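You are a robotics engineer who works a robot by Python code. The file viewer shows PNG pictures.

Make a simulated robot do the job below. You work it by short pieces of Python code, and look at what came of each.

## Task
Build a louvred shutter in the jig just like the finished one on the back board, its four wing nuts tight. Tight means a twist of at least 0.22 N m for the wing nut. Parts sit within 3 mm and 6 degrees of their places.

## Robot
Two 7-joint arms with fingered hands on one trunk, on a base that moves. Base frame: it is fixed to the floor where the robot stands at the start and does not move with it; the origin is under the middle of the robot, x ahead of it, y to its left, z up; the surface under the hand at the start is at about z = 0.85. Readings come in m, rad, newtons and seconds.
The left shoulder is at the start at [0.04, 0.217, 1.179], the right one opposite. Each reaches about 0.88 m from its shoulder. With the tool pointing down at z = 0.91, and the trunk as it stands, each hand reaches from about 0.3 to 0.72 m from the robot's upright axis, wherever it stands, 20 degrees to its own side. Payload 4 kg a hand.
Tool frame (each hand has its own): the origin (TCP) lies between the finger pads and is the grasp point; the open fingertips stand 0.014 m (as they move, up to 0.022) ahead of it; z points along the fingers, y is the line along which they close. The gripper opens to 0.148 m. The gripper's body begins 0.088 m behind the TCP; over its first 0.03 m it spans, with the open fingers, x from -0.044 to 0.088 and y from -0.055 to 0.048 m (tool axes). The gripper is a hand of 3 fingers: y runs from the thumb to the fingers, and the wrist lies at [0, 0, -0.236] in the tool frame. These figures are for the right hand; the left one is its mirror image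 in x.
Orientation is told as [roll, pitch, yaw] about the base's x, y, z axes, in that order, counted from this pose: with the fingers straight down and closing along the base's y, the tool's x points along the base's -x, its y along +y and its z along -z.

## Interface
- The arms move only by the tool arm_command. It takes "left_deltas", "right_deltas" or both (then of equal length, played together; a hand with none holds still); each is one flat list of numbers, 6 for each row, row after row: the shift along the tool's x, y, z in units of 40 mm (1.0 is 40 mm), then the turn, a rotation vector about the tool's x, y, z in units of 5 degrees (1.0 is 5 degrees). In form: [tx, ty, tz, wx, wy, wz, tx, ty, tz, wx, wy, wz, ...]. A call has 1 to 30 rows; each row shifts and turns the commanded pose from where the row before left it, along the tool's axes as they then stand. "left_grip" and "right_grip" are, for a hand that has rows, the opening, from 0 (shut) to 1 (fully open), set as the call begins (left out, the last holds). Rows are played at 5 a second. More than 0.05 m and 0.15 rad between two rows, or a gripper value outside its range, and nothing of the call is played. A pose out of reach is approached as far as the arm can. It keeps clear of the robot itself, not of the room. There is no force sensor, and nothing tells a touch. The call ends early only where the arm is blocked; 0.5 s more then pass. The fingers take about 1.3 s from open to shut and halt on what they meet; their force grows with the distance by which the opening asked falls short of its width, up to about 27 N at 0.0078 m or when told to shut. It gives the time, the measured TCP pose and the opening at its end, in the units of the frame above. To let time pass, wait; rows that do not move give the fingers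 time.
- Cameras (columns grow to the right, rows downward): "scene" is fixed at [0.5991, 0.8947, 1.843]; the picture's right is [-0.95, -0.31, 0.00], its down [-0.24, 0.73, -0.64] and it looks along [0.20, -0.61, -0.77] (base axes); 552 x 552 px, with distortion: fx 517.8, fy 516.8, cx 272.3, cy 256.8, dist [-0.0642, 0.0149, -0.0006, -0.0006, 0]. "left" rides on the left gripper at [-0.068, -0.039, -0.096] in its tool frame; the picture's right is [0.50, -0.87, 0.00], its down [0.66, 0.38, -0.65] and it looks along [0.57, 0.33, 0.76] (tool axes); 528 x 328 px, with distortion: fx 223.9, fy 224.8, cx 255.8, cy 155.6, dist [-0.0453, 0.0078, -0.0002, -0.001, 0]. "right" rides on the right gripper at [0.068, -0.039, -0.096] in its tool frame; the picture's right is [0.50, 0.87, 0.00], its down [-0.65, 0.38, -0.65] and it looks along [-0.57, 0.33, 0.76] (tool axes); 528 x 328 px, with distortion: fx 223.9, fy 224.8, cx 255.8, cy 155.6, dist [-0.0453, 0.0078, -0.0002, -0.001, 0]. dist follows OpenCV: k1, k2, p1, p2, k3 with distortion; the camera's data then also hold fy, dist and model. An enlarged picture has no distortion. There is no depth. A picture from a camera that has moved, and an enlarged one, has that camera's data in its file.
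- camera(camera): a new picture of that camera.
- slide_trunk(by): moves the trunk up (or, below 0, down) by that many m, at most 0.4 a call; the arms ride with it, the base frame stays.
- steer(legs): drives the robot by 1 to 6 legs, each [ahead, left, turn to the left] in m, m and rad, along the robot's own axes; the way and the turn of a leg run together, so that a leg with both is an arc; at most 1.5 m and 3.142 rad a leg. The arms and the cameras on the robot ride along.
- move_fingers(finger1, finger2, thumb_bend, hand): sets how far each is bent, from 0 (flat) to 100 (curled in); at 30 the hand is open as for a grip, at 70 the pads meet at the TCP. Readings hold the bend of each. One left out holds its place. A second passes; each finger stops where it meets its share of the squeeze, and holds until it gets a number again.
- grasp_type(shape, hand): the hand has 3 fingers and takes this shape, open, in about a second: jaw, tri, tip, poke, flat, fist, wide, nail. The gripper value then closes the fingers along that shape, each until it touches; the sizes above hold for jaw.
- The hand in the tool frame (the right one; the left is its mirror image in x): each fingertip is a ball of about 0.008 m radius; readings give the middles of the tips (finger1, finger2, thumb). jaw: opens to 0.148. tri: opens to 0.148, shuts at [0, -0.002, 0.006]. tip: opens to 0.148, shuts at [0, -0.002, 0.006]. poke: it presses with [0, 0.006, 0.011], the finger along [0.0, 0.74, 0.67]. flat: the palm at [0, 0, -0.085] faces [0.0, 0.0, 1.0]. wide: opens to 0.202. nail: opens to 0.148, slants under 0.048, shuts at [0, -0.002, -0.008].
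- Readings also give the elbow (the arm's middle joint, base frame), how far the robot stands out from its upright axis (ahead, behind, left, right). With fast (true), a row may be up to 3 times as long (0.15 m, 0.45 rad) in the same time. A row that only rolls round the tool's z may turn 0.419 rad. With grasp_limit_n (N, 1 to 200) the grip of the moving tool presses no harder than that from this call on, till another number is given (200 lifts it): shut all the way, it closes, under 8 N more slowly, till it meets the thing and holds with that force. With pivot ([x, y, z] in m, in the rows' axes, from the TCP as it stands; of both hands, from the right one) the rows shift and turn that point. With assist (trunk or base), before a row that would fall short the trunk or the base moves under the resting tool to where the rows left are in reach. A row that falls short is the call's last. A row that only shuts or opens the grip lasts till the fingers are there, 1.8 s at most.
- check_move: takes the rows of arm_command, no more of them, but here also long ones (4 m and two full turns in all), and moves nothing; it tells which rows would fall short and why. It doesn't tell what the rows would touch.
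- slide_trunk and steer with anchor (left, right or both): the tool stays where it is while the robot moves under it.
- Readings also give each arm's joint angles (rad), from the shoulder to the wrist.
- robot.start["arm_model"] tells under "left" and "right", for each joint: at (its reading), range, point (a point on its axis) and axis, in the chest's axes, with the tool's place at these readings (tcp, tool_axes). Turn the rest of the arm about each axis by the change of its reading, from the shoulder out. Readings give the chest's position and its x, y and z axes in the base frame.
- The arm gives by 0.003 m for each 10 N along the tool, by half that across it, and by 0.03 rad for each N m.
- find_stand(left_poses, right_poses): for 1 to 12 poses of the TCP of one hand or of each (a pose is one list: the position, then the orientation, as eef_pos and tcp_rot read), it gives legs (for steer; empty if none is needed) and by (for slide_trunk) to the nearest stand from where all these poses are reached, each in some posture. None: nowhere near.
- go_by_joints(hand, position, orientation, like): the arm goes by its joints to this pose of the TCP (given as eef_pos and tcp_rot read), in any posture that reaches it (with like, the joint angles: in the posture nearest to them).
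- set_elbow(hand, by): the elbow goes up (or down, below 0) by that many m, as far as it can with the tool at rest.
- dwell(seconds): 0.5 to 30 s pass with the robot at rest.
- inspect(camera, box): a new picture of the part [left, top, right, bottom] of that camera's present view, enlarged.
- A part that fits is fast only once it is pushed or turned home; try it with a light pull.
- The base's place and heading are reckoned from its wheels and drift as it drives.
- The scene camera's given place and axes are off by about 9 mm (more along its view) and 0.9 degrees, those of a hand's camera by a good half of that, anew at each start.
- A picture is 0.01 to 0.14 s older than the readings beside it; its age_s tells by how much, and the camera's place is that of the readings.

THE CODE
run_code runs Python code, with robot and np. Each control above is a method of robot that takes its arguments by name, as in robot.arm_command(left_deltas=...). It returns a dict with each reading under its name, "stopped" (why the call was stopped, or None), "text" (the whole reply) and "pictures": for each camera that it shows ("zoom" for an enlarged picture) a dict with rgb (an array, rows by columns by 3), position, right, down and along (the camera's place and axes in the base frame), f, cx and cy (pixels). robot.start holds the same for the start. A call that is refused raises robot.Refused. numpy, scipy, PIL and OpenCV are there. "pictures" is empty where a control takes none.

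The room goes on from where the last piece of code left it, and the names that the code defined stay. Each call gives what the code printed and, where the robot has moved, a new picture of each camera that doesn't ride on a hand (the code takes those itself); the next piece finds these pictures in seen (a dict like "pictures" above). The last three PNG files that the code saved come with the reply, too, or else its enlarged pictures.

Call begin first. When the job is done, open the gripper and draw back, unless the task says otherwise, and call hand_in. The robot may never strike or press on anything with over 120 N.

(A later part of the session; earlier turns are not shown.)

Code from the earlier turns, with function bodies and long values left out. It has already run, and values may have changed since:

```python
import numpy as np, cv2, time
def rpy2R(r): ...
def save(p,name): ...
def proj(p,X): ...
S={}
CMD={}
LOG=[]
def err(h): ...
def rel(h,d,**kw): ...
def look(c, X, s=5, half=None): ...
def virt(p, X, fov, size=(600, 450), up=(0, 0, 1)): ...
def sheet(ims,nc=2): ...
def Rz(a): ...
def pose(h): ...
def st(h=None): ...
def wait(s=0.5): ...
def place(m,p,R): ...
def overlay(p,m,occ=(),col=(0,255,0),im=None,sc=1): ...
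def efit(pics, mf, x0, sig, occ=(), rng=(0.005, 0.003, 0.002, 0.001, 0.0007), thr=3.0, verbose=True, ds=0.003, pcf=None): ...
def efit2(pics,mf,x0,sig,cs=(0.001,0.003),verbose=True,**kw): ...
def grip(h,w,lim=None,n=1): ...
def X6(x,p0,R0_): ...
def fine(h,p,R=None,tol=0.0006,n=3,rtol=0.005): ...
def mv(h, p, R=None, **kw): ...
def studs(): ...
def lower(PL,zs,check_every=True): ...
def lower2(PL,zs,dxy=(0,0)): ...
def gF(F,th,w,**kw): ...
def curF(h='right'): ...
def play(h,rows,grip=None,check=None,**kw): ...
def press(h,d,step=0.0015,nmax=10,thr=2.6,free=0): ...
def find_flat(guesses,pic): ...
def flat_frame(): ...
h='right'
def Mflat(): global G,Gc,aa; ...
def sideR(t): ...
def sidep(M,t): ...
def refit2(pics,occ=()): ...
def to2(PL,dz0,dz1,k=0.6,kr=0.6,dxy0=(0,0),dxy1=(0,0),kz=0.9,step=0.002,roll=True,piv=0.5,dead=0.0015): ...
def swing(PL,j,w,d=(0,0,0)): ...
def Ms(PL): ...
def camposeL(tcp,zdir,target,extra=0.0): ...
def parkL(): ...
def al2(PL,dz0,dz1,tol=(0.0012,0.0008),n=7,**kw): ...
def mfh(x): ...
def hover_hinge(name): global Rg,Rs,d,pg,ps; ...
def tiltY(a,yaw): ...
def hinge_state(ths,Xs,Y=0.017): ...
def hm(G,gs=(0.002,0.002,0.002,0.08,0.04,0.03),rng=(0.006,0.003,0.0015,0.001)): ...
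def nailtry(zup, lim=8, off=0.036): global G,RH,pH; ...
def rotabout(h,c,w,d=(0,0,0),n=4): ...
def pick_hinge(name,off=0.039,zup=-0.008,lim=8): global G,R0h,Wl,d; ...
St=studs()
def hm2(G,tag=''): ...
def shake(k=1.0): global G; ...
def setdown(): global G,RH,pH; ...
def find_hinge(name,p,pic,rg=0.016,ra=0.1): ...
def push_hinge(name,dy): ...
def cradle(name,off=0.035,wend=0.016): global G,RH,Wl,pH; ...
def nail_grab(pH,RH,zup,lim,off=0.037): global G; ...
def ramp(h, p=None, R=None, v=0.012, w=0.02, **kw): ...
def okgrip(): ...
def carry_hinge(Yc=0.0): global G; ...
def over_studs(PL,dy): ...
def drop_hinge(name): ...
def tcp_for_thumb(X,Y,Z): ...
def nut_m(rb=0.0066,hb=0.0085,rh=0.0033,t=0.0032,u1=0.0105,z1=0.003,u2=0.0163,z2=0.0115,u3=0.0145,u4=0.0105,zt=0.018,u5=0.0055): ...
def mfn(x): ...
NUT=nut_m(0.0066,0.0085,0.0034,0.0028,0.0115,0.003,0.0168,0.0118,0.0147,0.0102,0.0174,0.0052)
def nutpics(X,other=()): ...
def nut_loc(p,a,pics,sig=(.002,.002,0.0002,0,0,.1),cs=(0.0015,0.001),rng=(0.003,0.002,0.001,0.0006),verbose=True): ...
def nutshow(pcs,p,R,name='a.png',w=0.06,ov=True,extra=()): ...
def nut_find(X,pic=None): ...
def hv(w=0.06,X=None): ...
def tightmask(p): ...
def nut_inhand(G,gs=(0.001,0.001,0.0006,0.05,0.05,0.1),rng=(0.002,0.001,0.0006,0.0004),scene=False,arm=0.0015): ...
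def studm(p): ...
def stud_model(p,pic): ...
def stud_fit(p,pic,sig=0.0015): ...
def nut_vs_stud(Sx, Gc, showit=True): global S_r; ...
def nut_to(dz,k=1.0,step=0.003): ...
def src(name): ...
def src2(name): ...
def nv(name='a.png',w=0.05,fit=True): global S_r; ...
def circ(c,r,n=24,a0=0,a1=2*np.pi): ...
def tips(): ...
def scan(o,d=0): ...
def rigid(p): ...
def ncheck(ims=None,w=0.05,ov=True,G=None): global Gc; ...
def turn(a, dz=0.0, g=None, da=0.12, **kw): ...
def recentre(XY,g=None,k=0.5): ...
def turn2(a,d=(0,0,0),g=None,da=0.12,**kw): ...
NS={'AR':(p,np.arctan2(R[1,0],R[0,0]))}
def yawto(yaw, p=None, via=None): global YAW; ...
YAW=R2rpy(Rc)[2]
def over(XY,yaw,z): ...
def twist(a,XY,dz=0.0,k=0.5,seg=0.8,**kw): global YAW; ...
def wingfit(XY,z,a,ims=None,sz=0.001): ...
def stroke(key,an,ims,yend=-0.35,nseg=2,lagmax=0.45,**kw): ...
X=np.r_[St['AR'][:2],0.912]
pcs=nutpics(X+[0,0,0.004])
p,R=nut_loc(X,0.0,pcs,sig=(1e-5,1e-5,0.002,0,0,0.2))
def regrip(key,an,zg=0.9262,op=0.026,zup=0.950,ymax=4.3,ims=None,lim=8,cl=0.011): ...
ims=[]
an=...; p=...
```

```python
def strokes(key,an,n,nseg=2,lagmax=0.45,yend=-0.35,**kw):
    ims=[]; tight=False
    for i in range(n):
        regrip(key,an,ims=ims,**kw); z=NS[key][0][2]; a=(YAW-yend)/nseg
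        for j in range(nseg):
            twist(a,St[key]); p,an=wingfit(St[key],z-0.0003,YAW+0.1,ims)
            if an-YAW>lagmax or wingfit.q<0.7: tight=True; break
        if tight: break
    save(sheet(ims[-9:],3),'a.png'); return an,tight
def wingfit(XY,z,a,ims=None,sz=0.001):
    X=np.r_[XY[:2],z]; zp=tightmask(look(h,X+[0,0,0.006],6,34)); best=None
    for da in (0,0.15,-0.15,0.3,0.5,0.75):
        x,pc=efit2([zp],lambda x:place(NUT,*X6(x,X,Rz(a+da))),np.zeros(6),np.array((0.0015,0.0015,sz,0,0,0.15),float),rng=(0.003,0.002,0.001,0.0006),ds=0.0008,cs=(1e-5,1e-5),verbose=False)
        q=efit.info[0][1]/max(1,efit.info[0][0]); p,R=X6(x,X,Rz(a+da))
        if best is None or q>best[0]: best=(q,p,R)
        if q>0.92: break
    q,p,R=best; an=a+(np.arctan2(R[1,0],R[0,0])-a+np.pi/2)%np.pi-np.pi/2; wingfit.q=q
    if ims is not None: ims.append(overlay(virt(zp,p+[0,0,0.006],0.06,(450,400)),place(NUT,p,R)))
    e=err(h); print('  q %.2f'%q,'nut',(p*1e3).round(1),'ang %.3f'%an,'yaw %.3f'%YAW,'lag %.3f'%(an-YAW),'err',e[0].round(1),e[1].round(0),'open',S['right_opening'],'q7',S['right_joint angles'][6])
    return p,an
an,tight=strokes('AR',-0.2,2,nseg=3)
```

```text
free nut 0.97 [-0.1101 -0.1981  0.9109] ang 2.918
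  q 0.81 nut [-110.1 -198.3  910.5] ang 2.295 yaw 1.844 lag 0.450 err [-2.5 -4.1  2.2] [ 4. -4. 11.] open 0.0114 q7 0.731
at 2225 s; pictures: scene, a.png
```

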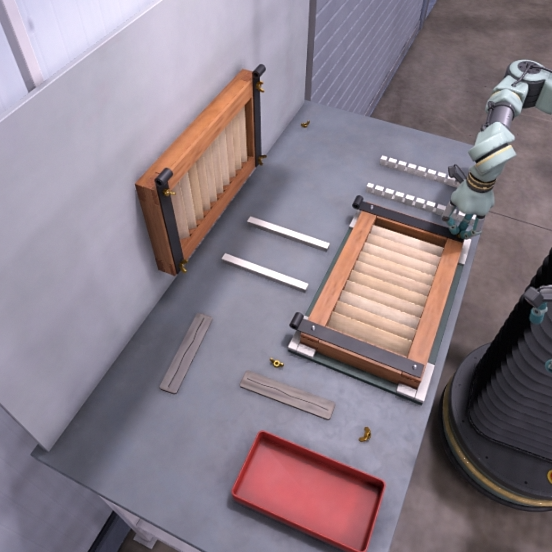

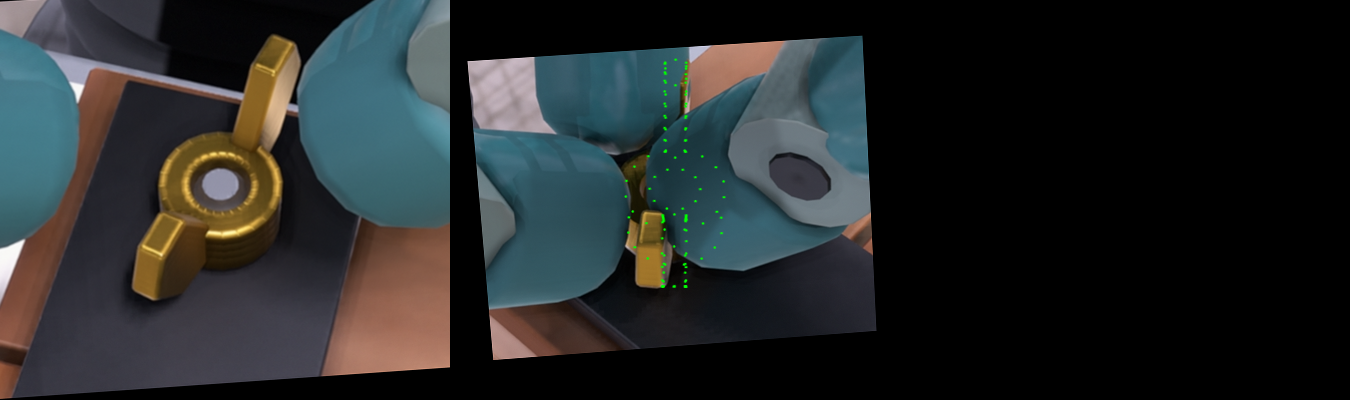

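```python
print(S['right_fingertips'],S['right_bend'],pose(h)[0])
for r in LOG[-8:]: print(r['right_opening'],r['right_bend'],r['right_fingertips'],r['right_eef_pos'])
grip(h,0.04,lim=10); rel(h,[0,0,0.03],step=0.015); wait(0.5)
def freefit(key,a,ims=None,das=(0,-0.2,0.2,-0.4,0.4,0.6,-0.6)):
    X=np.r_[St[key][:2],NS[key][0][2]]; pcs=nutpics(X+[0,0,0.008]); best=None
    for da in das:
        p,R=nut_loc(X,a+da,pcs,sig=(1e-5,1e-5,0.001,0,0,0.15),verbose=False)
        if best is None or nut_loc.q[1]>best[0]: best=(nut_loc.q[1],p,R,nut_loc.q[0],nut_loc.pc)
        if best[0]>0.92: break
    q,p,R,qs,pc=best; an=a+(np.arctan2(R[1,0],R[0,0])-a+np.pi/2)%np.pi-np.pi/2
    print('free nut',q,qs,p,'ang %.3f'%an); NS[key]=(p,an); freefit.d=pc[1]['position']-pcs[1]['position']
    if ims is not None: ims+= [virt(v,p+[0,0,0.006],0.05,(450,400))['rgb'] for v in pcs]
    return p,an
ims=[]; p,an=freefit('AR',2.3,ims)
# the model's nuts for comparison
save(sheet(ims,2),'a.png')
```

```text
[[0.0093, 0.0063, 0.0055], [-0.0076, 0.008, 0.0041], [-0.0006, -0.0086, 0.0038]] [68.0, 69.0, 67.0] [-0.1126 -0.1995  0.9293]
0.0267 [64.0, 63.0, 63.0] [[0.016, 0.0111, 0.0047], [-0.0174, 0.0112, 0.0063], [0.0002, -0.0203, 0.0067]] [0.4583, -0.0362, 0.9503]
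0.0267 [64.0, 63.0, 63.0] [[0.016, 0.0111, 0.0047], [-0.0174, 0.0112, 0.0063], [0.0002, -0.0203, 0.0067]] [0.4583, -0.0363, 0.9501]
0.0267 [64.0, 63.0, 63.0] [[0.016, 0.0111, 0.0047], [-0.0174, 0.0112, 0.0063], [0.0002, -0.0203, 0.0067]] [0.4595, -0.0361, 0.9274]
0.0267 [64.0, 63.0, 63.0] [[0.016, 0.0111, 0.0047], [-0.0174, 0.0112, 0.0063], [0.0002, -0.0203, 0.0067]] [0.4594, -0.0361, 0.9273]
0.0153 [70.0, 70.0, 66.0] [[0.0084, 0.0056, 0.0032], [-0.0078, 0.0061, 0.0025], [-0.0005, -0.0137, 0.0064]] [0.4591, -0.0333, 0.9282]
0.0139 [70.0, 70.0, 66.0] [[0.0084, 0.0061, 0.0041], [-0.0082, 0.0049, 0.0042], [-0.0005, -0.0137, 0.0064]] [0.4591, -0.0334, 0.9284]
0.0118 [71.0, 70.0, 67.0] [[0.0075, 0.0038, 0.0028], [-0.0057, 0.0067, 0.0035], [0.0001, -0.0089, 0.003]] [0.457, -0.0346, 0.9295]
0.0114 [68.0, 69.0, 67.0] [[0.0093, 0.0063, 0.0055], [-0.0076, 0.008, 0.0041], [-0.0006, -0.0086, 0.0038]] [0.4573, -0.0346, 0.9293]
free nut 0.94 0.81 [-0.1101 -0.1981  0.9108] ang 2.188
at 2227 s; pictures: scene, a.png
```

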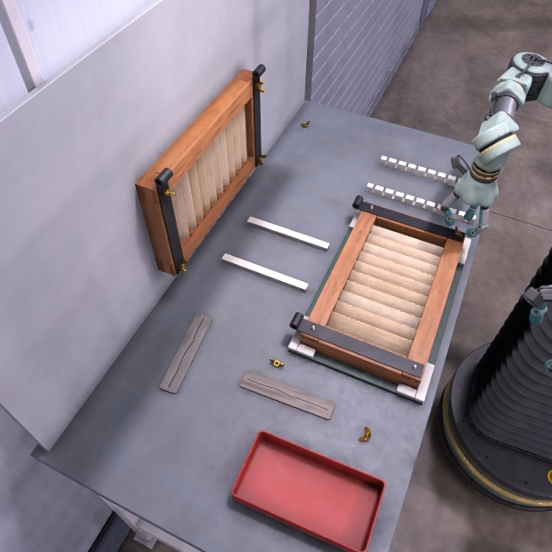

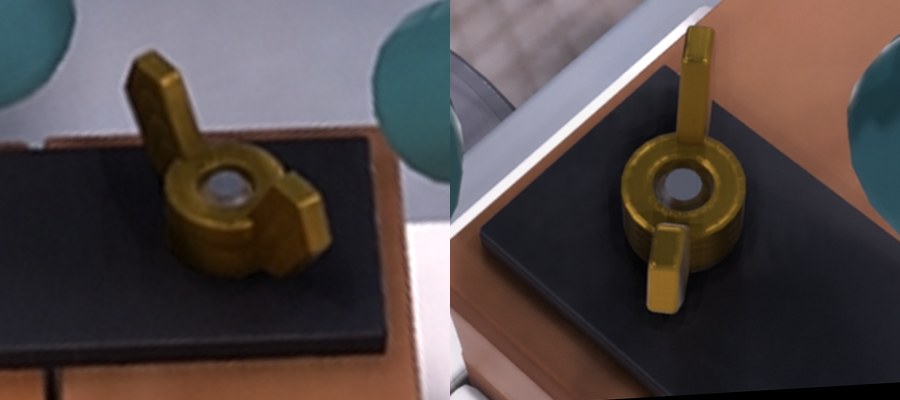

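```python
g0=np.array([0,-0.0012,0])
def regrip(key,an,zg=0.9256,op=0.028,zup=0.950,ymax=4.3,ims=None,lim=200,cl=0.0165,yaw=None):
    XY=St[key]
    if abs(S['right_opening']-op)>0.002: grip(h,op,lim=10)
    mv(h,pose(h)[0]*[1,1,0]+[0,0,zup],step=0.01)
    yaw=an+np.pi*np.floor((ymax-an)/np.pi) if yaw is None else yaw
    yawto(yaw,CMD[h][0]+over(XY,yaw,0)-over(XY,YAW,0)); mv(h,pose(h)[0]+recentre(XY,k=0.7))
    i2=[]; p,a=freefit(key,yaw,i2)
    if ims is not None: ims.append(i2[1])
    if abs(a-yaw)>0.08: yawto(a)
    d=recentre(XY,k=0.5); mv(h,pose(h)[0]*[1,1,0]+d+[0,0,zg+0.002],step=0.008); mv(h,pose(h)[0]*[1,1,0]+recentre(XY,k=0.5)+[0,0,zg+0.2*(pose(h)[0][2]-zg)])
    grip(h,cl,lim=lim); wait(0.5); print('  tips',(np.array(S['right_fingertips'])*1e3).round(1).tolist(),'z',pose(h)[0][2].round(4))
ims=[]
regrip('AR',an,ims=ims,lim=10)
for j in range(3):
    twist(0.8,St['AR']); p,an=wingfit(St['AR'],0.9105,YAW+0.1,ims); print('  tips',(np.array(S['right_fingertips'])*1e3).round(1).tolist(),'z',pose(h)[0][2].round(4))
    if an-YAW>0.4: break
save(sheet(ims,4),'a.png')
```

```text
free nut 0.97 0.82 [-0.1101 -0.1981  0.9107] ang 2.187
  tips [[10.7, 6.8, 4.3], [-11.2, 6.8, 3.9], [0.0, -13.8, 5.3]] z 0.9251
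  q 0.95 nut [-110.8 -199.8  910.9] ang 1.696 yaw 1.388 lag 0.308 err [-3.3 -5.6  0.3] [-3.  2.  9.] open 0.0131 q7 1.152
  tips [[11.6, 7.2, 5.5], [-11.1, 10.1, 5.6], [-0.5, -14.9, 6.0]] z 0.9255
  q 0.96 nut [-110.4 -198.4  911.1] ang 0.877 yaw 0.588 lag 0.289 err [-2.8 -4.2  1. ] [-1. -1. 14.] open 0.0128 q7 1.859
  tips [[11.6, 7.2, 5.5], [-11.1, 10.1, 5.6], [0.4, -13.8, 6.4]] z 0.9262
  q 0.85 nut [-110.5 -199.2  910.9] ang 0.070 yaw -0.212 lag 0.282 err [-2.5 -3.8  0.1] [-3.  3. 11.] open 0.0128 q7 2.527
  tips [[11.6, 7.2, 5.5], [-11.1, 10.1, 5.6], [0.4, -13.8, 6.4]] z 0.9253
at 2241 s; pictures: scene, a.png
```

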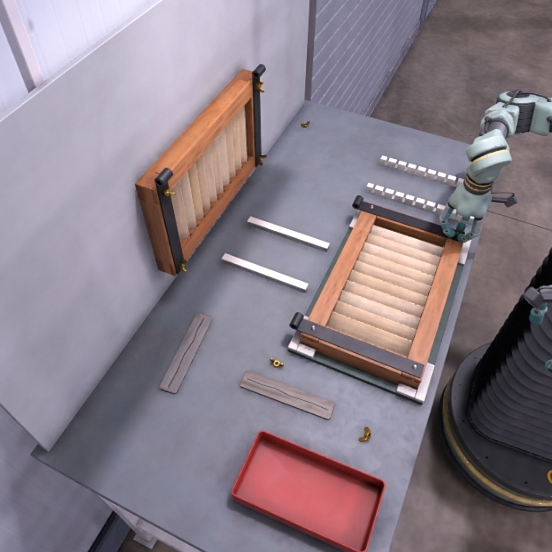

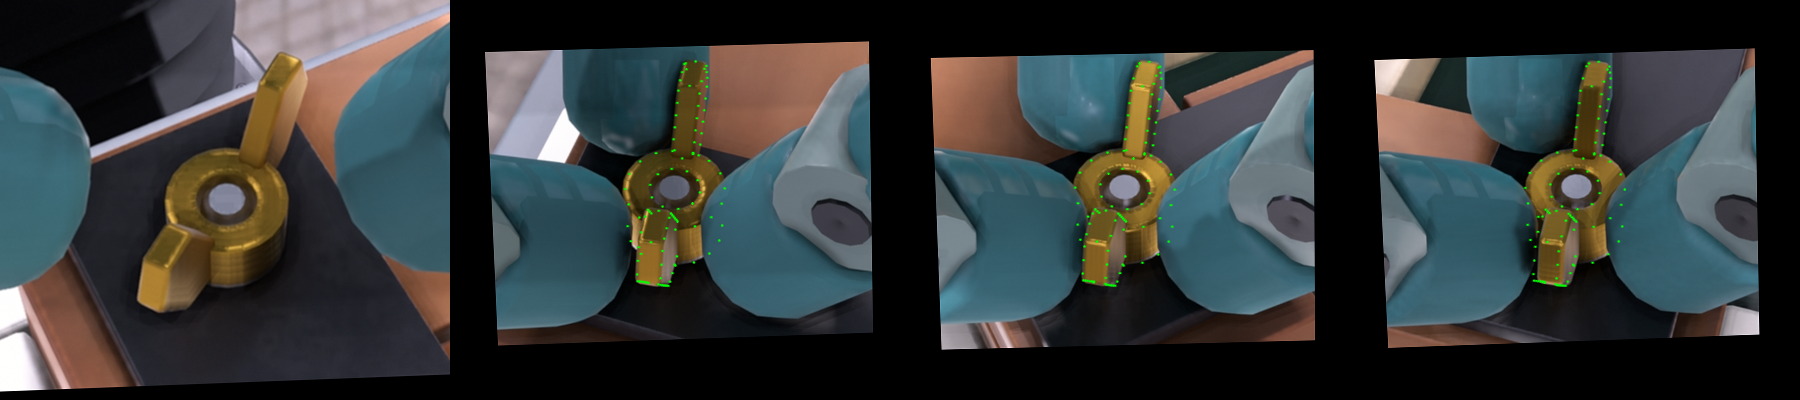

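```python
def tp(): print('     tips',(np.array(S['right_fingertips'])*1e3).round(1).tolist(),'z',pose(h)[0][2].round(4))
def strokes(key,an,n,seg=0.8,lagmax=0.45,yend=-0.4,**kw):
    ims=[]; tight=False
    for i in range(n):
        regrip(key,an,ims=ims,**kw); z=NS[key][0][2]; ns=int(np.ceil((YAW-yend)/seg)); a=(YAW-yend)/ns
        for j in range(ns):
            twist(a,St[key]); p,an=wingfit(St[key],z-0.0002,YAW+0.25,ims)
            if an-YAW>lagmax or wingfit.q<0.7: tight=True; tp(); break
        if tight: break
    save(sheet(ims[-8:],4),'a.png'); return an,tight
an,tight=strokes('AR',an,2,lim=10)
```

```text
free nut 0.97 0.36 [-0.1101 -0.1981  0.9102] ang 3.227
  tips [[11.0, 7.6, 3.4], [-10.0, 7.0, 3.7], [-0.1, -8.1, 3.2]] z 0.9286
  q 0.95 nut [-108.9 -197.8  910.5] ang 2.806 yaw 2.489 lag 0.317 err [-2.4 -5.1  0.1] [1. 0. 9.] open 0.0145 q7 0.134
  q 0.93 nut [-109.3 -198.5  910.7] ang 2.091 yaw 1.767 lag 0.324 err [-2.  -4.9 -0.9] [-1. -0. 15.] open 0.0145 q7 0.792
  q 0.92 nut [-109.8 -199.6  910.3] ang 1.414 yaw 1.045 lag 0.370 err [-2.2 -4.1  0.4] [-2. -1. 18.] open 0.0146 q7 1.45
  q 0.83 nut [-108.7 -196.4  910.6] ang 1.005 yaw 0.322 lag 0.683 err [-1.9 -4.   0.1] [ 1.  1. 14.] open 0.0145 q7 2.089
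     tips [[13.5, 7.8, 4.9], [-12.7, 10.2, 5.7], [-0.7, -14.5, 6.6]] z 0.9271
at 2263 s; pictures: scene, a.png
```

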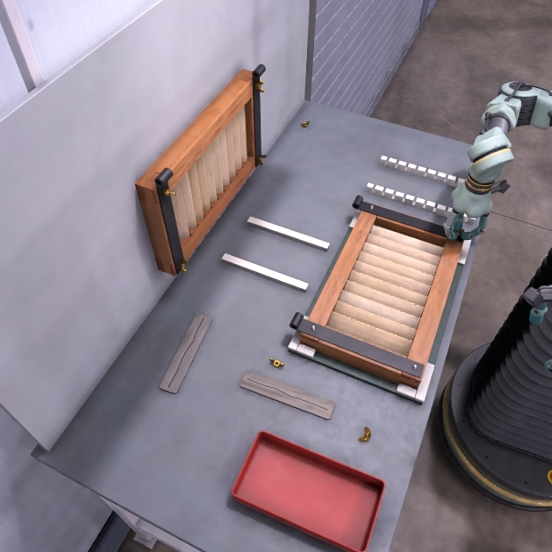

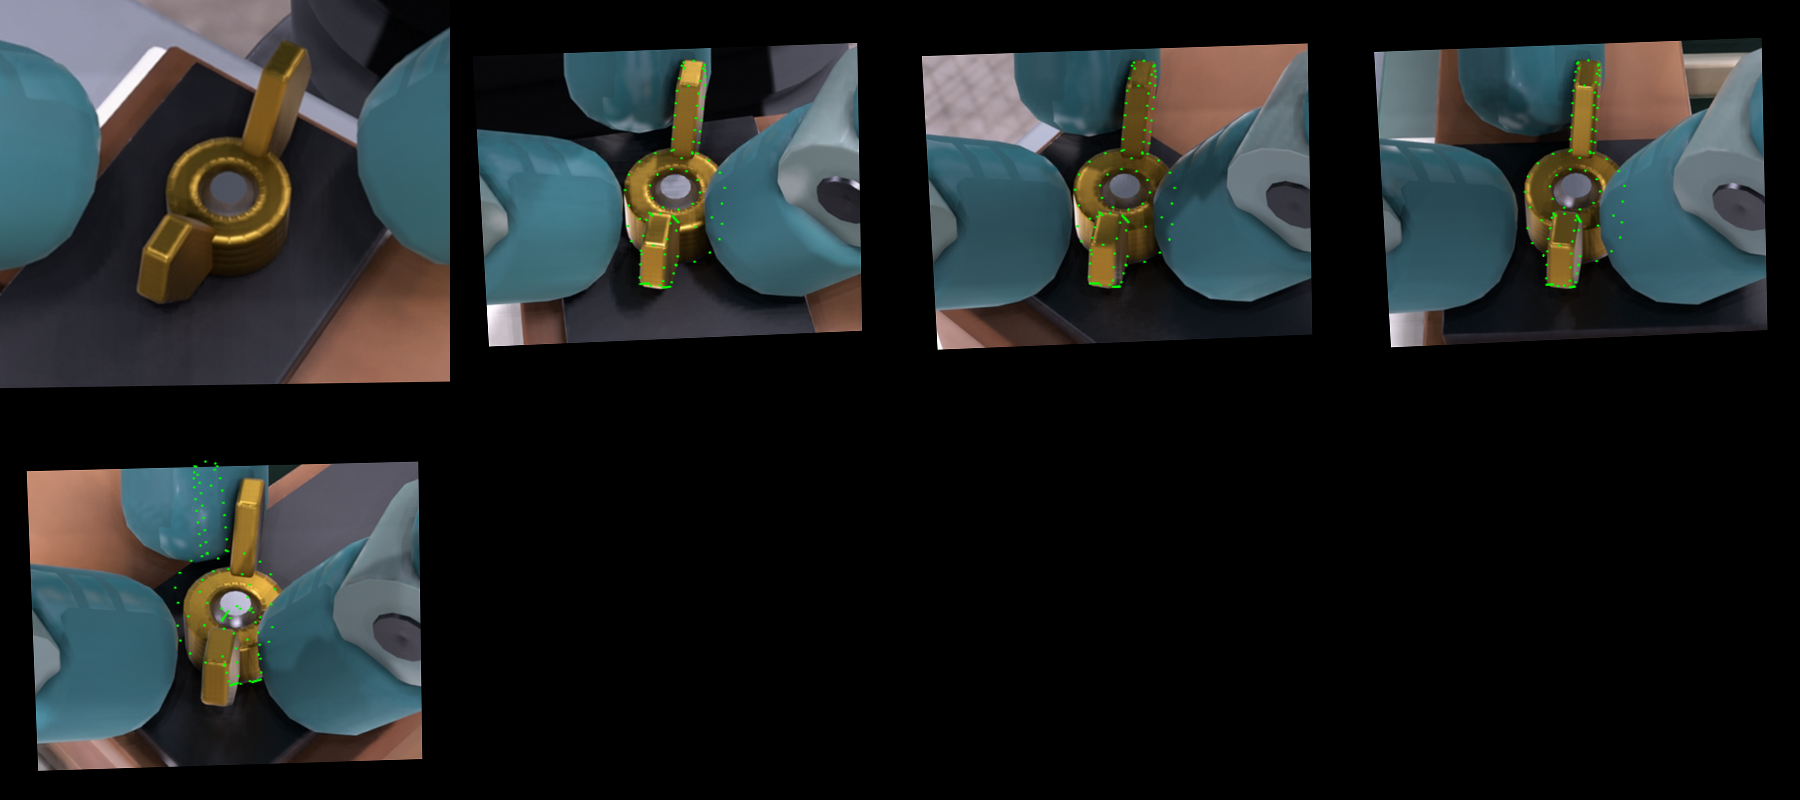

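```python
def wingfit(XY,z,a,ims=None,sz=0.0005):
    X=np.r_[XY[:2],z]; zp=tightmask(look(h,X+[0,0,0.006],6,34)); best=None
    im=cv2.GaussianBlur(zp['rgb'],(0,0),1.0).astype(np.float32); gold=(im[...,0]>1.25*im[...,2])&(im[...,1]>1.05*im[...,2])&(im[...,1]>0.62*im[...,0])
    W=np.array([[s*r,0,zz] for s in(-1,1) for r,zz in((12.5,16.5),(14,15),(15.5,12),(11,13),(13,10))])*1e-3
    sd=np.cross(X-zp['position'],[0,0,1]); sd/=np.linalg.norm(sd)
    for da,ds in ((0,0),(0.15,0),(-0.15,0),(0,0.0015),(0,-0.0015),(0.3,0),(0.15,0.0015),(0.15,-0.0015),(0.5,0),(0.75,0)):
        X0=X+sd*ds
        x,pc=efit2([zp],lambda x:place(NUT,*X6(x,X0,Rz(a+da))),np.zeros(6),np.array((0.0012,0.0012,sz,0,0,0.12),float),rng=(0.002,0.001,0.0006),ds=0.0008,cs=(1e-5,1e-5),verbose=False)
        q=efit.info[0][1]/max(1,efit.info[0][0]); p,R=X6(x,X0,Rz(a+da))
        uv=np.round(proj(zp,p+W@R.T)).astype(int); ok=(uv[:,0]>=0)&(uv[:,1]>=0)&(uv[:,0]<gold.shape[1])&(uv[:,1]<gold.shape[0])
        gf=gold[uv[ok,1],uv[ok,0]].mean() if ok.any() else 0
        sc=q+0.3*(gf-1)
        if best is None or sc>best[0]: best=(sc,p,R)
        if sc>0.9: break
    q,p,R=best; an=a+(np.arctan2(R[1,0],R[0,0])-a+np.pi/2)%np.pi-np.pi/2; wingfit.q=q
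    if ims is not None: ims.append(overlay(virt(zp,p+[0,0,0.006],0.06,(450,400)),place(NUT,p,R)))
    e=err(h); print('  q %.2f'%q,'nut',(p*1e3).round(1),'ang %.3f'%an,'yaw %.3f'%YAW,'lag %.3f'%(an-YAW),'err',e[0].round(1),e[1].round(0),'open',S['right_opening'],'q7',S['right_joint angles'][6])
    return p,an
ims=[]; p,an=wingfit(St['AR'],0.910,YAW+0.3,ims)
for j in range(2):
    twist(0.35,St['AR']); p,an=wingfit(St['AR'],0.910,YAW+0.3,ims); tp()
    if an-YAW>0.5: break
save(sheet(ims,4),'a.png')
```

```text
q 0.96 nut [-109.6 -199.4  910.2] ang 0.664 yaw 0.322 lag 0.342 err [-1.9 -4.   0.1] [ 1.  1. 14.] open 0.0145 q7 2.089
  q 0.95 nut [-110.7 -200.2  910.1] ang 0.305 yaw -0.028 lag 0.333 err [-0.4 -3.3  0.6] [ 0. -0. 14.] open 0.0145 q7 2.386
     tips [[13.5, 7.8, 4.9], [-13.2, 11.0, 5.7], [-0.7, -14.5, 6.6]] z 0.9276
  q 0.64 nut [-110.5 -198.2  909.9] ang -0.192 yaw -0.378 lag 0.185 err [-3.1 -5.1 -1. ] [-1. -1. 17.] open 0.0167 q7 2.66
     tips [[13.8, 8.1, 6.3], [-13.5, 10.2, 6.3], [-0.1, -15.2, 6.3]] z 0.926
at 2266 s; pictures: scene, a.png
```

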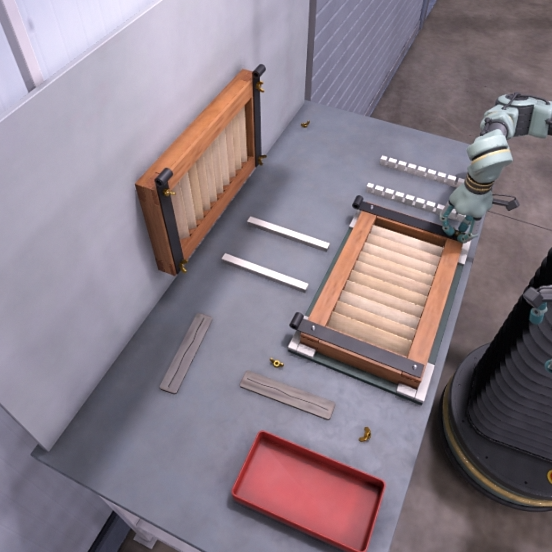

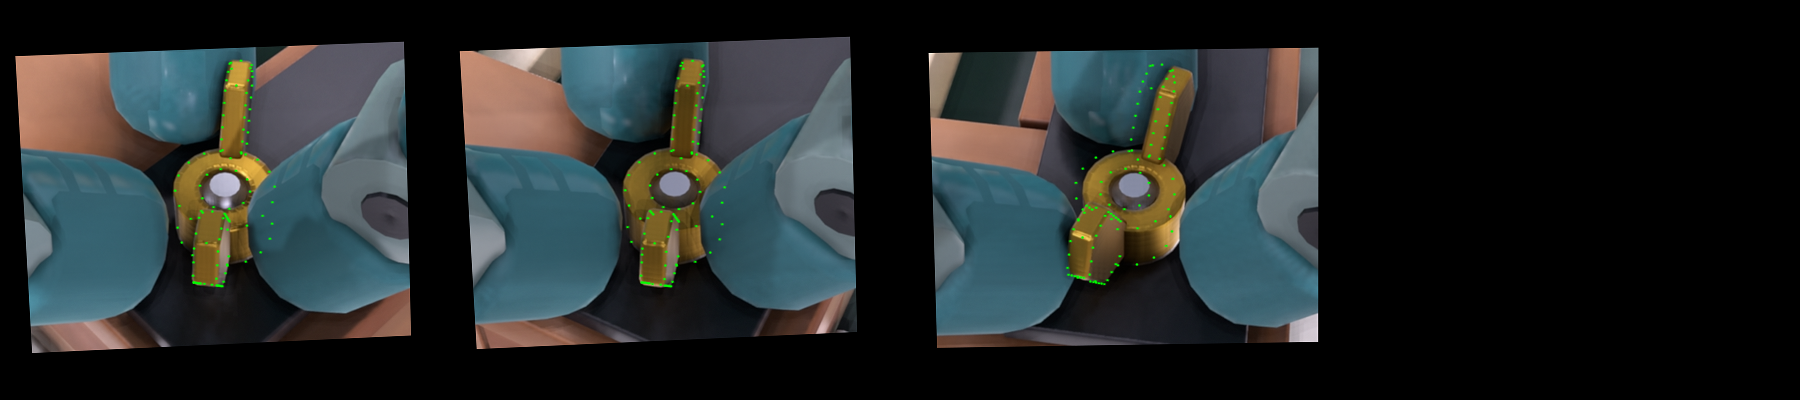

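```python
g0=np.array([0,-0.0015,0])
def regrip(key,an,zg=0.9265,op=0.019,zup=0.950,ymax=4.3,ims=None,yaw=None,back=0.2,lim=200):
    XY=St[key]
    if back: twist(-back,XY,k=0.3)
    mv(h,pose(h)[0]*[1,1,0]+[0,0,zup],step=0.01)
    if abs(S['right_opening']-op)>0.001: grip(h,op,lim=lim)
    yaw=an+np.pi*np.floor((ymax-an)/np.pi) if yaw is None else yaw
    yawto(yaw,CMD[h][0]+over(XY,yaw,0)-over(XY,YAW,0)); mv(h,pose(h)[0]+recentre(XY,k=0.7))
    i2=[]; p,a=freefit(key,yaw,i2)
    if ims is not None: ims.append(i2[1])
    if abs(a-yaw)>0.08: yawto(a)
    d=recentre(XY,k=0.5); mv(h,pose(h)[0]*[1,1,0]+d+[0,0,zg+0.002],step=0.006); mv(h,pose(h)[0]*[1,1,0]+recentre(XY,k=0.5)+[0,0,zg+0.2*(pose(h)[0][2]-zg)])
    tp()
an,tight=strokes('AR',-0.3,1,seg=0.6,lagmax=0.55)
```

```text
free nut 0.63 0.6 [-0.1101 -0.1981  0.9112] ang 2.734
     tips [[15.4, 8.1, 5.7], [-14.4, 9.7, 6.3], [0.7, -17.3, 6.0]] z 0.9266
  q 0.86 nut [-108.4 -198.4  910.9] ang 2.341 yaw 2.212 lag 0.129 err [-2.5 -5.3 -0.7] [-1.  2. 18.] open 0.0196 q7 0.374
  q 0.93 nut [-109.3 -198.7  911. ] ang 1.944 yaw 1.690 lag 0.255 err [-4.3 -4.3 -0.5] [-3. -1. 14.] open 0.0198 q7 0.867
  q 0.92 nut [-109.2 -199.   911. ] ang 1.375 yaw 1.167 lag 0.207 err [-3.5 -4.  -0.8] [ 2.  1. 12.] open 0.0191 q7 1.335
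  q 0.94 nut [-109.1 -199.9  911.1] ang 0.945 yaw 0.645 lag 0.300 err [-3.1 -2.5  0.8] [ 7. -2. 18.] open 0.0191 q7 1.787
  q 0.97 nut [-110.9 -198.9  910.9] ang 0.449 yaw 0.122 lag 0.327 err [-3.4 -1.1  0.2] [ 4. -2. 20.] open 0.0189 q7 2.231
  q 0.96 nut [-110.4 -198.3  911. ] ang -0.101 yaw -0.400 lag 0.299 err [-0.7 -2.9  0.4] [10. -3. 18.] open 0.019 q7 2.667
at 2290 s; pictures: scene, a.png
```

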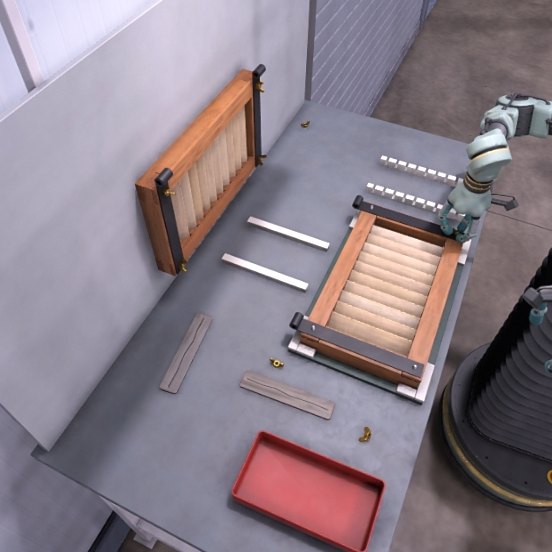

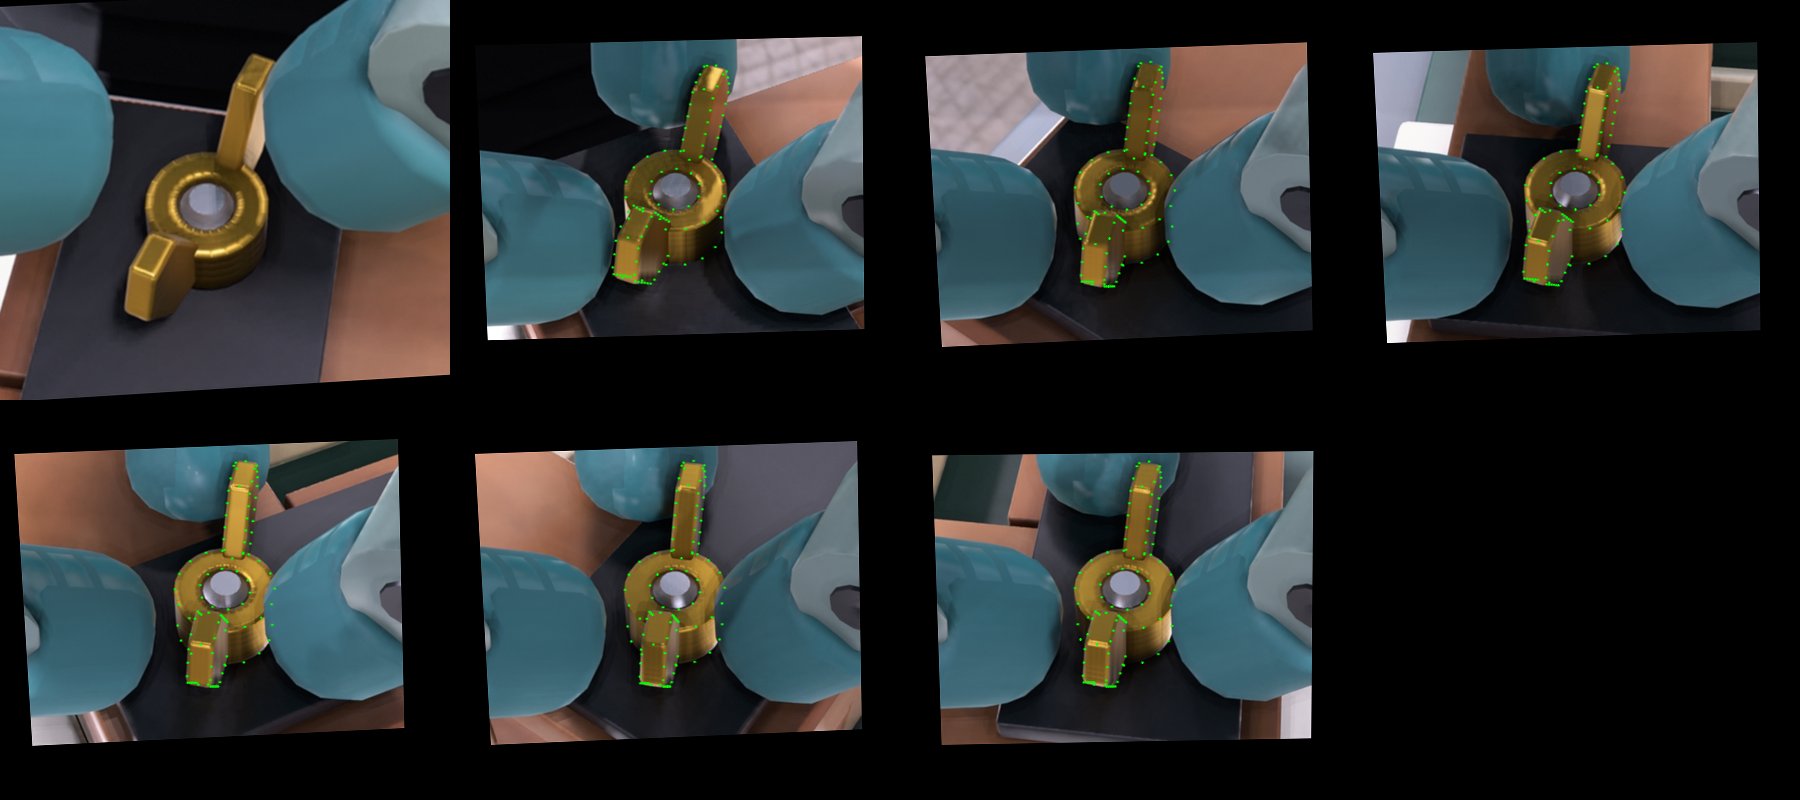

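```python
NS['AR']=(np.r_[St['AR'][:2],0.9097],an)
an,tight=strokes('AR',an,1,seg=0.45,lagmax=0.5)
```

```text
free nut 0.98 0.39 [-0.1101 -0.1981  0.9092] ang 3.035
     tips [[15.4, 8.1, 5.7], [-15.0, 8.4, 6.2], [0.7, -17.3, 6.0]] z 0.9256
  q 0.92 nut [-110.2 -200.2  909.3] ang 3.033 yaw 2.610 lag 0.422 err [-2.2 -6.6  1.1] [-2. -5. 16.] open 0.0195 q7 0.009
  q 0.93 nut [-110.2 -198.1  909.3] ang 3.021 yaw 2.180 lag 0.841 err [-1.7 -4.2  0.9] [-0.  2. 13.] open 0.0189 q7 0.41
     tips [[15.4, 8.1, 5.7], [-15.8, 5.6, 7.0], [0.7, -17.3, 6.0]] z 0.9271
at 2305 s; pictures: scene, a.png
```

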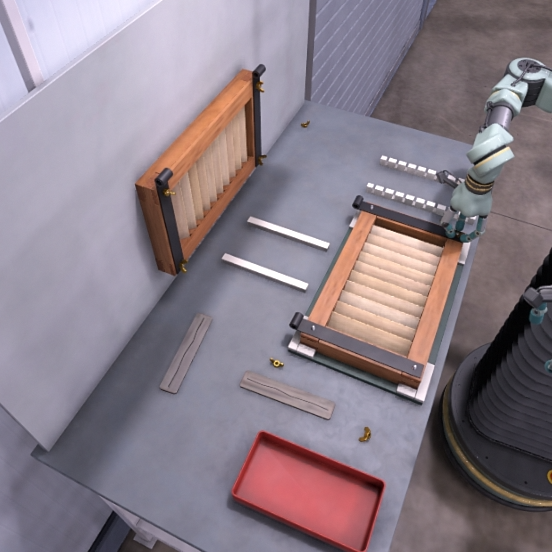

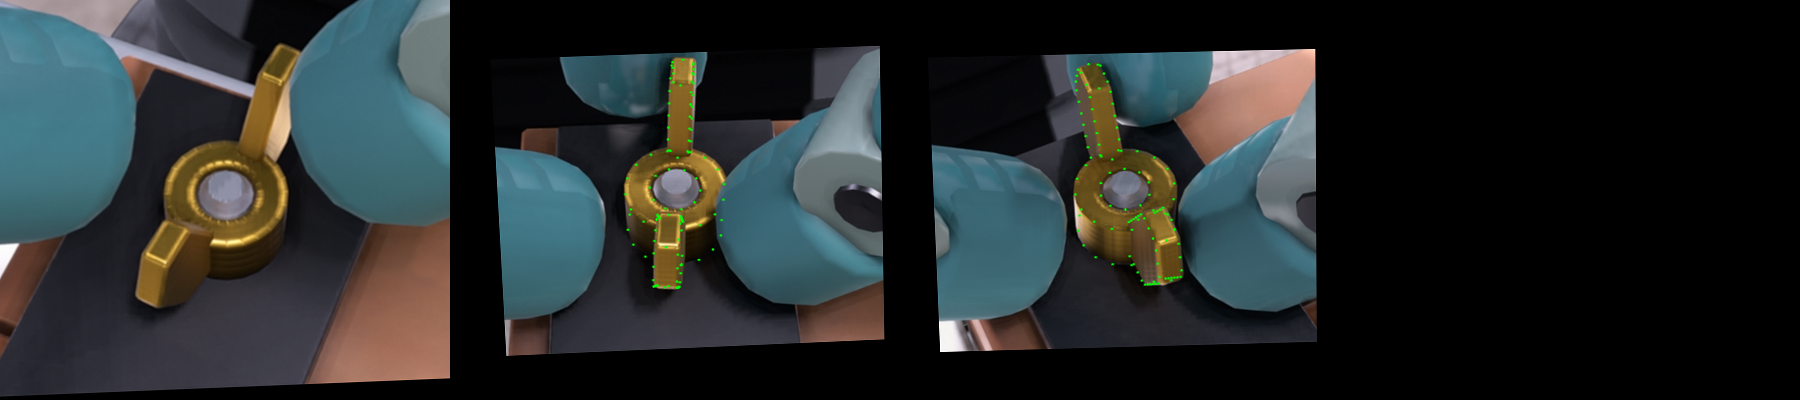

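```python
def lift_free(z=0.952):
    mv(h,pose(h)[0]*[1,1,0]+[0,0,z],step=0.006)
lift_free(); grip(h,0.05,lim=200); wait(0.5); tp()
ims=[]; p,an=freefit('AR',3.02,ims)
def thumbpose(key,an,gap,r=0.0125,z=0.9272,ty=0.033):
    Rt=rpy2R([0,0,an]); g=np.array([-r,-ty+0.0094+gap,0]); return np.r_[St[key][:2],z]-Rt@g
P=thumbpose('AR',an,0.004)
yawto(an,P+[0,0,0.025]); fine(h,P+[0,0,0.025],[0,0,an]); 
p,an=freefit('AR',an,ims); print(freefit.d)
mv(h,P+[0,0,0.002],step=0.006); fine(h,P,n=2); st(h); tp()
p,an=wingfit(St['AR'],0.9095,an,ims)
ims.append(virt(look('scene',p,6,30),p+[0,0,0.01],0.08,(450,400))['rgb'])
save(sheet(ims,3),'a.png')
```

```text
tips [[28.7, 15.5, 6.1], [-27.4, 16.5, 5.8], [1.0, -32.7, 6.0]] z 0.9507
free nut 0.96 0.55 [-0.1101 -0.1981  0.9095] ang 3.040
free nut 0.93 0.59 [-0.1101 -0.1981  0.9096] ang 3.030
[-0.0011 -0.0007 -0.0005]
right [-0.0989 -0.2186  0.9275] [-0.005  0.     3.04 ] open 0.0498 err [-1.  -4.7 -0. ] [ 5. -2. 17.] q [ 1.66  0.32 -1.77  1.82 -2.04  1.66 -0.43] elb [-0.14 -0.49  1.21]
     tips [[28.7, 15.5, 6.1], [-27.4, 16.5, 5.8], [1.0, -32.7, 6.0]] z 0.9275
  q 0.97 nut [-108.9 -197.7  909.5] ang 3.024 yaw 3.040 lag -0.016 err [-1.  -4.7 -0. ] [ 5. -2. 17.] open 0.0498 q7 -0.433
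at 2314 s; pictures: scene, a.png
```

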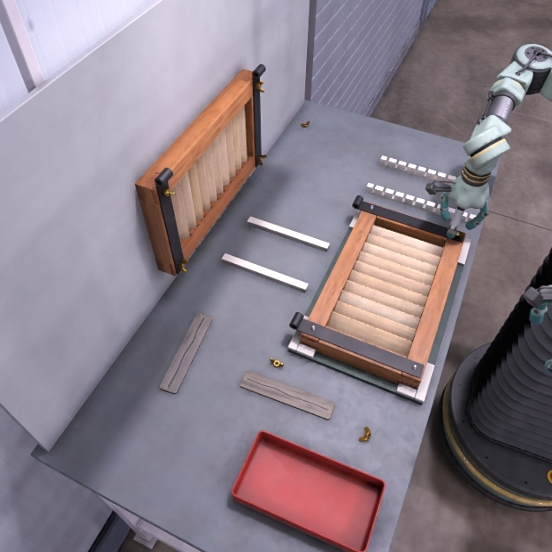

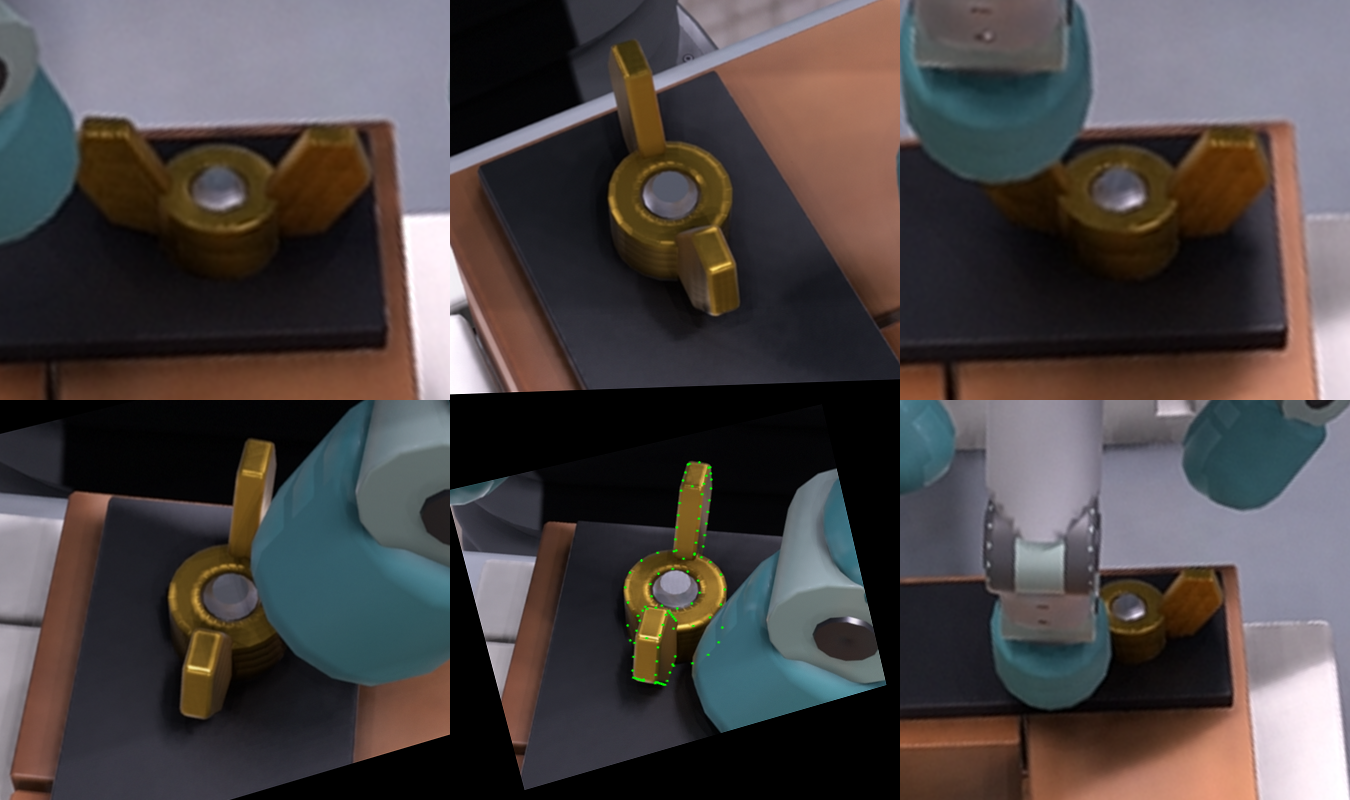

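```python
import io,contextlib
def quiet(f,*a,**k):
    with contextlib.redirect_stdout(io.StringIO()): return f(*a,**k)
def pushstep(key,d,ims=None):
    global an
    Rt=CMD[h][1]; rel(h,Rt[:,1]*d); wait(0.5)
    p,an=quiet(wingfit,St[key],0.9095,an,ims); pt,Rm=pose(h); T=np.array(S['right_fingertips'])
    tb=pt+Rm@T[2]-p; Rn=rpy2R([0,0,an]); loc=Rn.T@tb
    e=Rt.T@(err(h)[0]-E0[0]); ew=Rt.T@(err(h)[1]-E0[1])
    print('ang %.3f q %.2f'%(an,wingfit.q),'thumb',(T[2]*1e3).round(1),'f1',(T[0]*1e3).round(1),'on wing',(loc*1e3).round(1),'arm give',e.round(1),ew.round(0),'open',S['right_opening'])
    return e
E0=err(h); ims=[]
for i in range(5): pushstep('AR',0.002,ims)
save(sheet(ims,3),'a.png')
```

```text
ang 3.024 q 0.96 thumb [  1.  -32.7   6. ] f1 [28.7 15.5  6.1] on wing [ 13.  -10.7 -11.8] arm give [-0.1  1.   0.3] [0. 0. 0.] open 0.0498
ang 3.025 q 0.94 thumb [  1.  -32.7   6. ] f1 [28.7 15.5  6.1] on wing [ 11.6  -9.9 -10.7] arm give [-1.3  0.1  1.5] [0. 0. 0.] open 0.0504
ang 3.021 q 0.97 thumb [  0.1 -33.1   5.2] f1 [28.7 15.5  6.1] on wing [ 11.2  -8.2 -11.2] arm give [-0.6 -0.5  1.7] [-0. -0. -2.] open 0.0497
ang 3.015 q 0.91 thumb [ -0.1 -34.1   5.9] f1 [28.7 15.5  6.1] on wing [ 11.4  -9.  -12.1] arm give [-0.3 -0.6  0.2] [ 2.  3. -2.] open 0.0501
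ang 3.013 q 0.95 thumb [  0.  -34.5   5.6] f1 [28.7 15.5  6.1] on wing [ 11.2  -8.5 -11.8] arm give [-1.2 -1.6  0.7] [ 2.  2. -1.] open 0.0508
at 2320 s; pictures: scene, a.png
```

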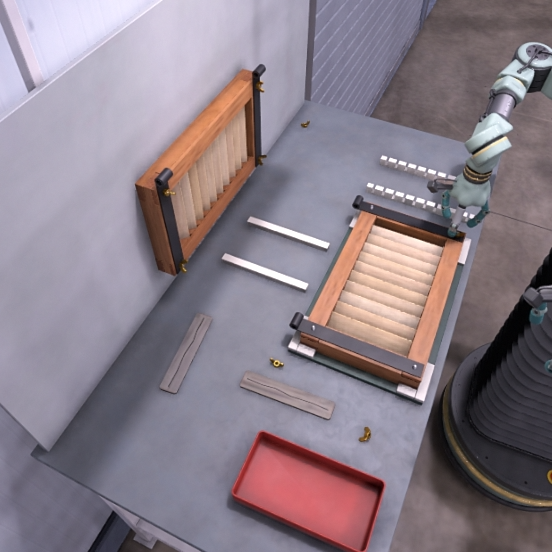

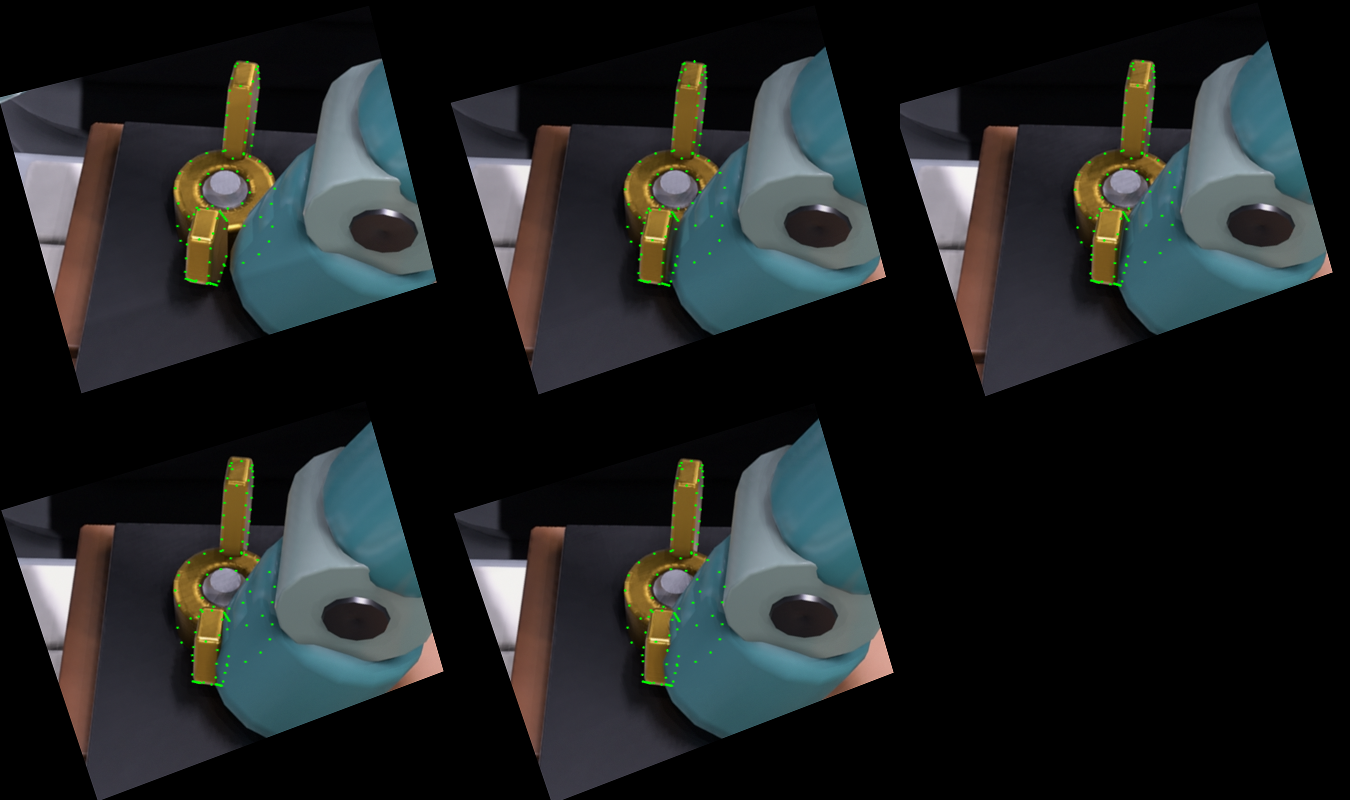

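```python
Rt=CMD[h][1]; rel(h,-Rt[:,1]*0.005); rel(h,Rt[:,0]*0.0018); ims=[]
pushstep('AR',0.0,ims)
for i in range(6):
    e=pushstep('AR',0.002,ims)
    if e[1]<-4.5: break
save(sheet(ims,4),'a.png')
```

```text
ang 3.018 q 0.95 thumb [  0.2 -32.5   5.7] f1 [28.7 15.5  6.1] on wing [ 11.3 -10.5 -10.8] arm give [-2.4 -0.7  1.6] [-0. -2.  0.] open 0.0497
ang 3.016 q 0.94 thumb [  0.2 -32.6   5.9] f1 [28.7 15.5  6.1] on wing [12.8 -7.6 -9.8] arm give [-1.2 -1.   2.5] [ 1. -2. -2.] open 0.0506
ang 3.010 q 0.94 thumb [  0.3 -34.5   6. ] f1 [28.7 15.5  6.1] on wing [ 13.7  -8.6 -11.7] arm give [-1.1 -1.6  0.4] [ 2.  1. -3.] open 0.0508
ang 3.002 q 0.91 thumb [  0.3 -34.5   6. ] f1 [28.7 15.5  6.1] on wing [ 13.8  -5.9 -11.5] arm give [-0.3 -1.2  0.8] [ 4.  3. -3.] open 0.0514
ang 2.917 q 0.94 thumb [  0.4 -33.8   6.1] f1 [28.7 15.5  6.1] on wing [ 13.8  -6.3 -10.8] arm give [ 0.1 -3.   1.4] [ 6.  1. -7.] open 0.0509
ang 2.828 q 0.88 thumb [  0.4 -33.8   6.1] f1 [28.7 15.5  6.1] on wing [ 12.7  -7.9 -11.9] arm give [-0.2 -4.4  0.3] [ 6.  1. -7.] open 0.0506
ang 2.813 q 0.67 thumb [  0.4 -33.8   6.1] f1 [28.7 15.5  6.1] on wing [ 12.9  -7.1 -12.8] arm give [ 0.3 -4.7 -0.4] [ 7.  2. -7.] open 0.0497
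at 2330 s; pictures: scene, a.png
```

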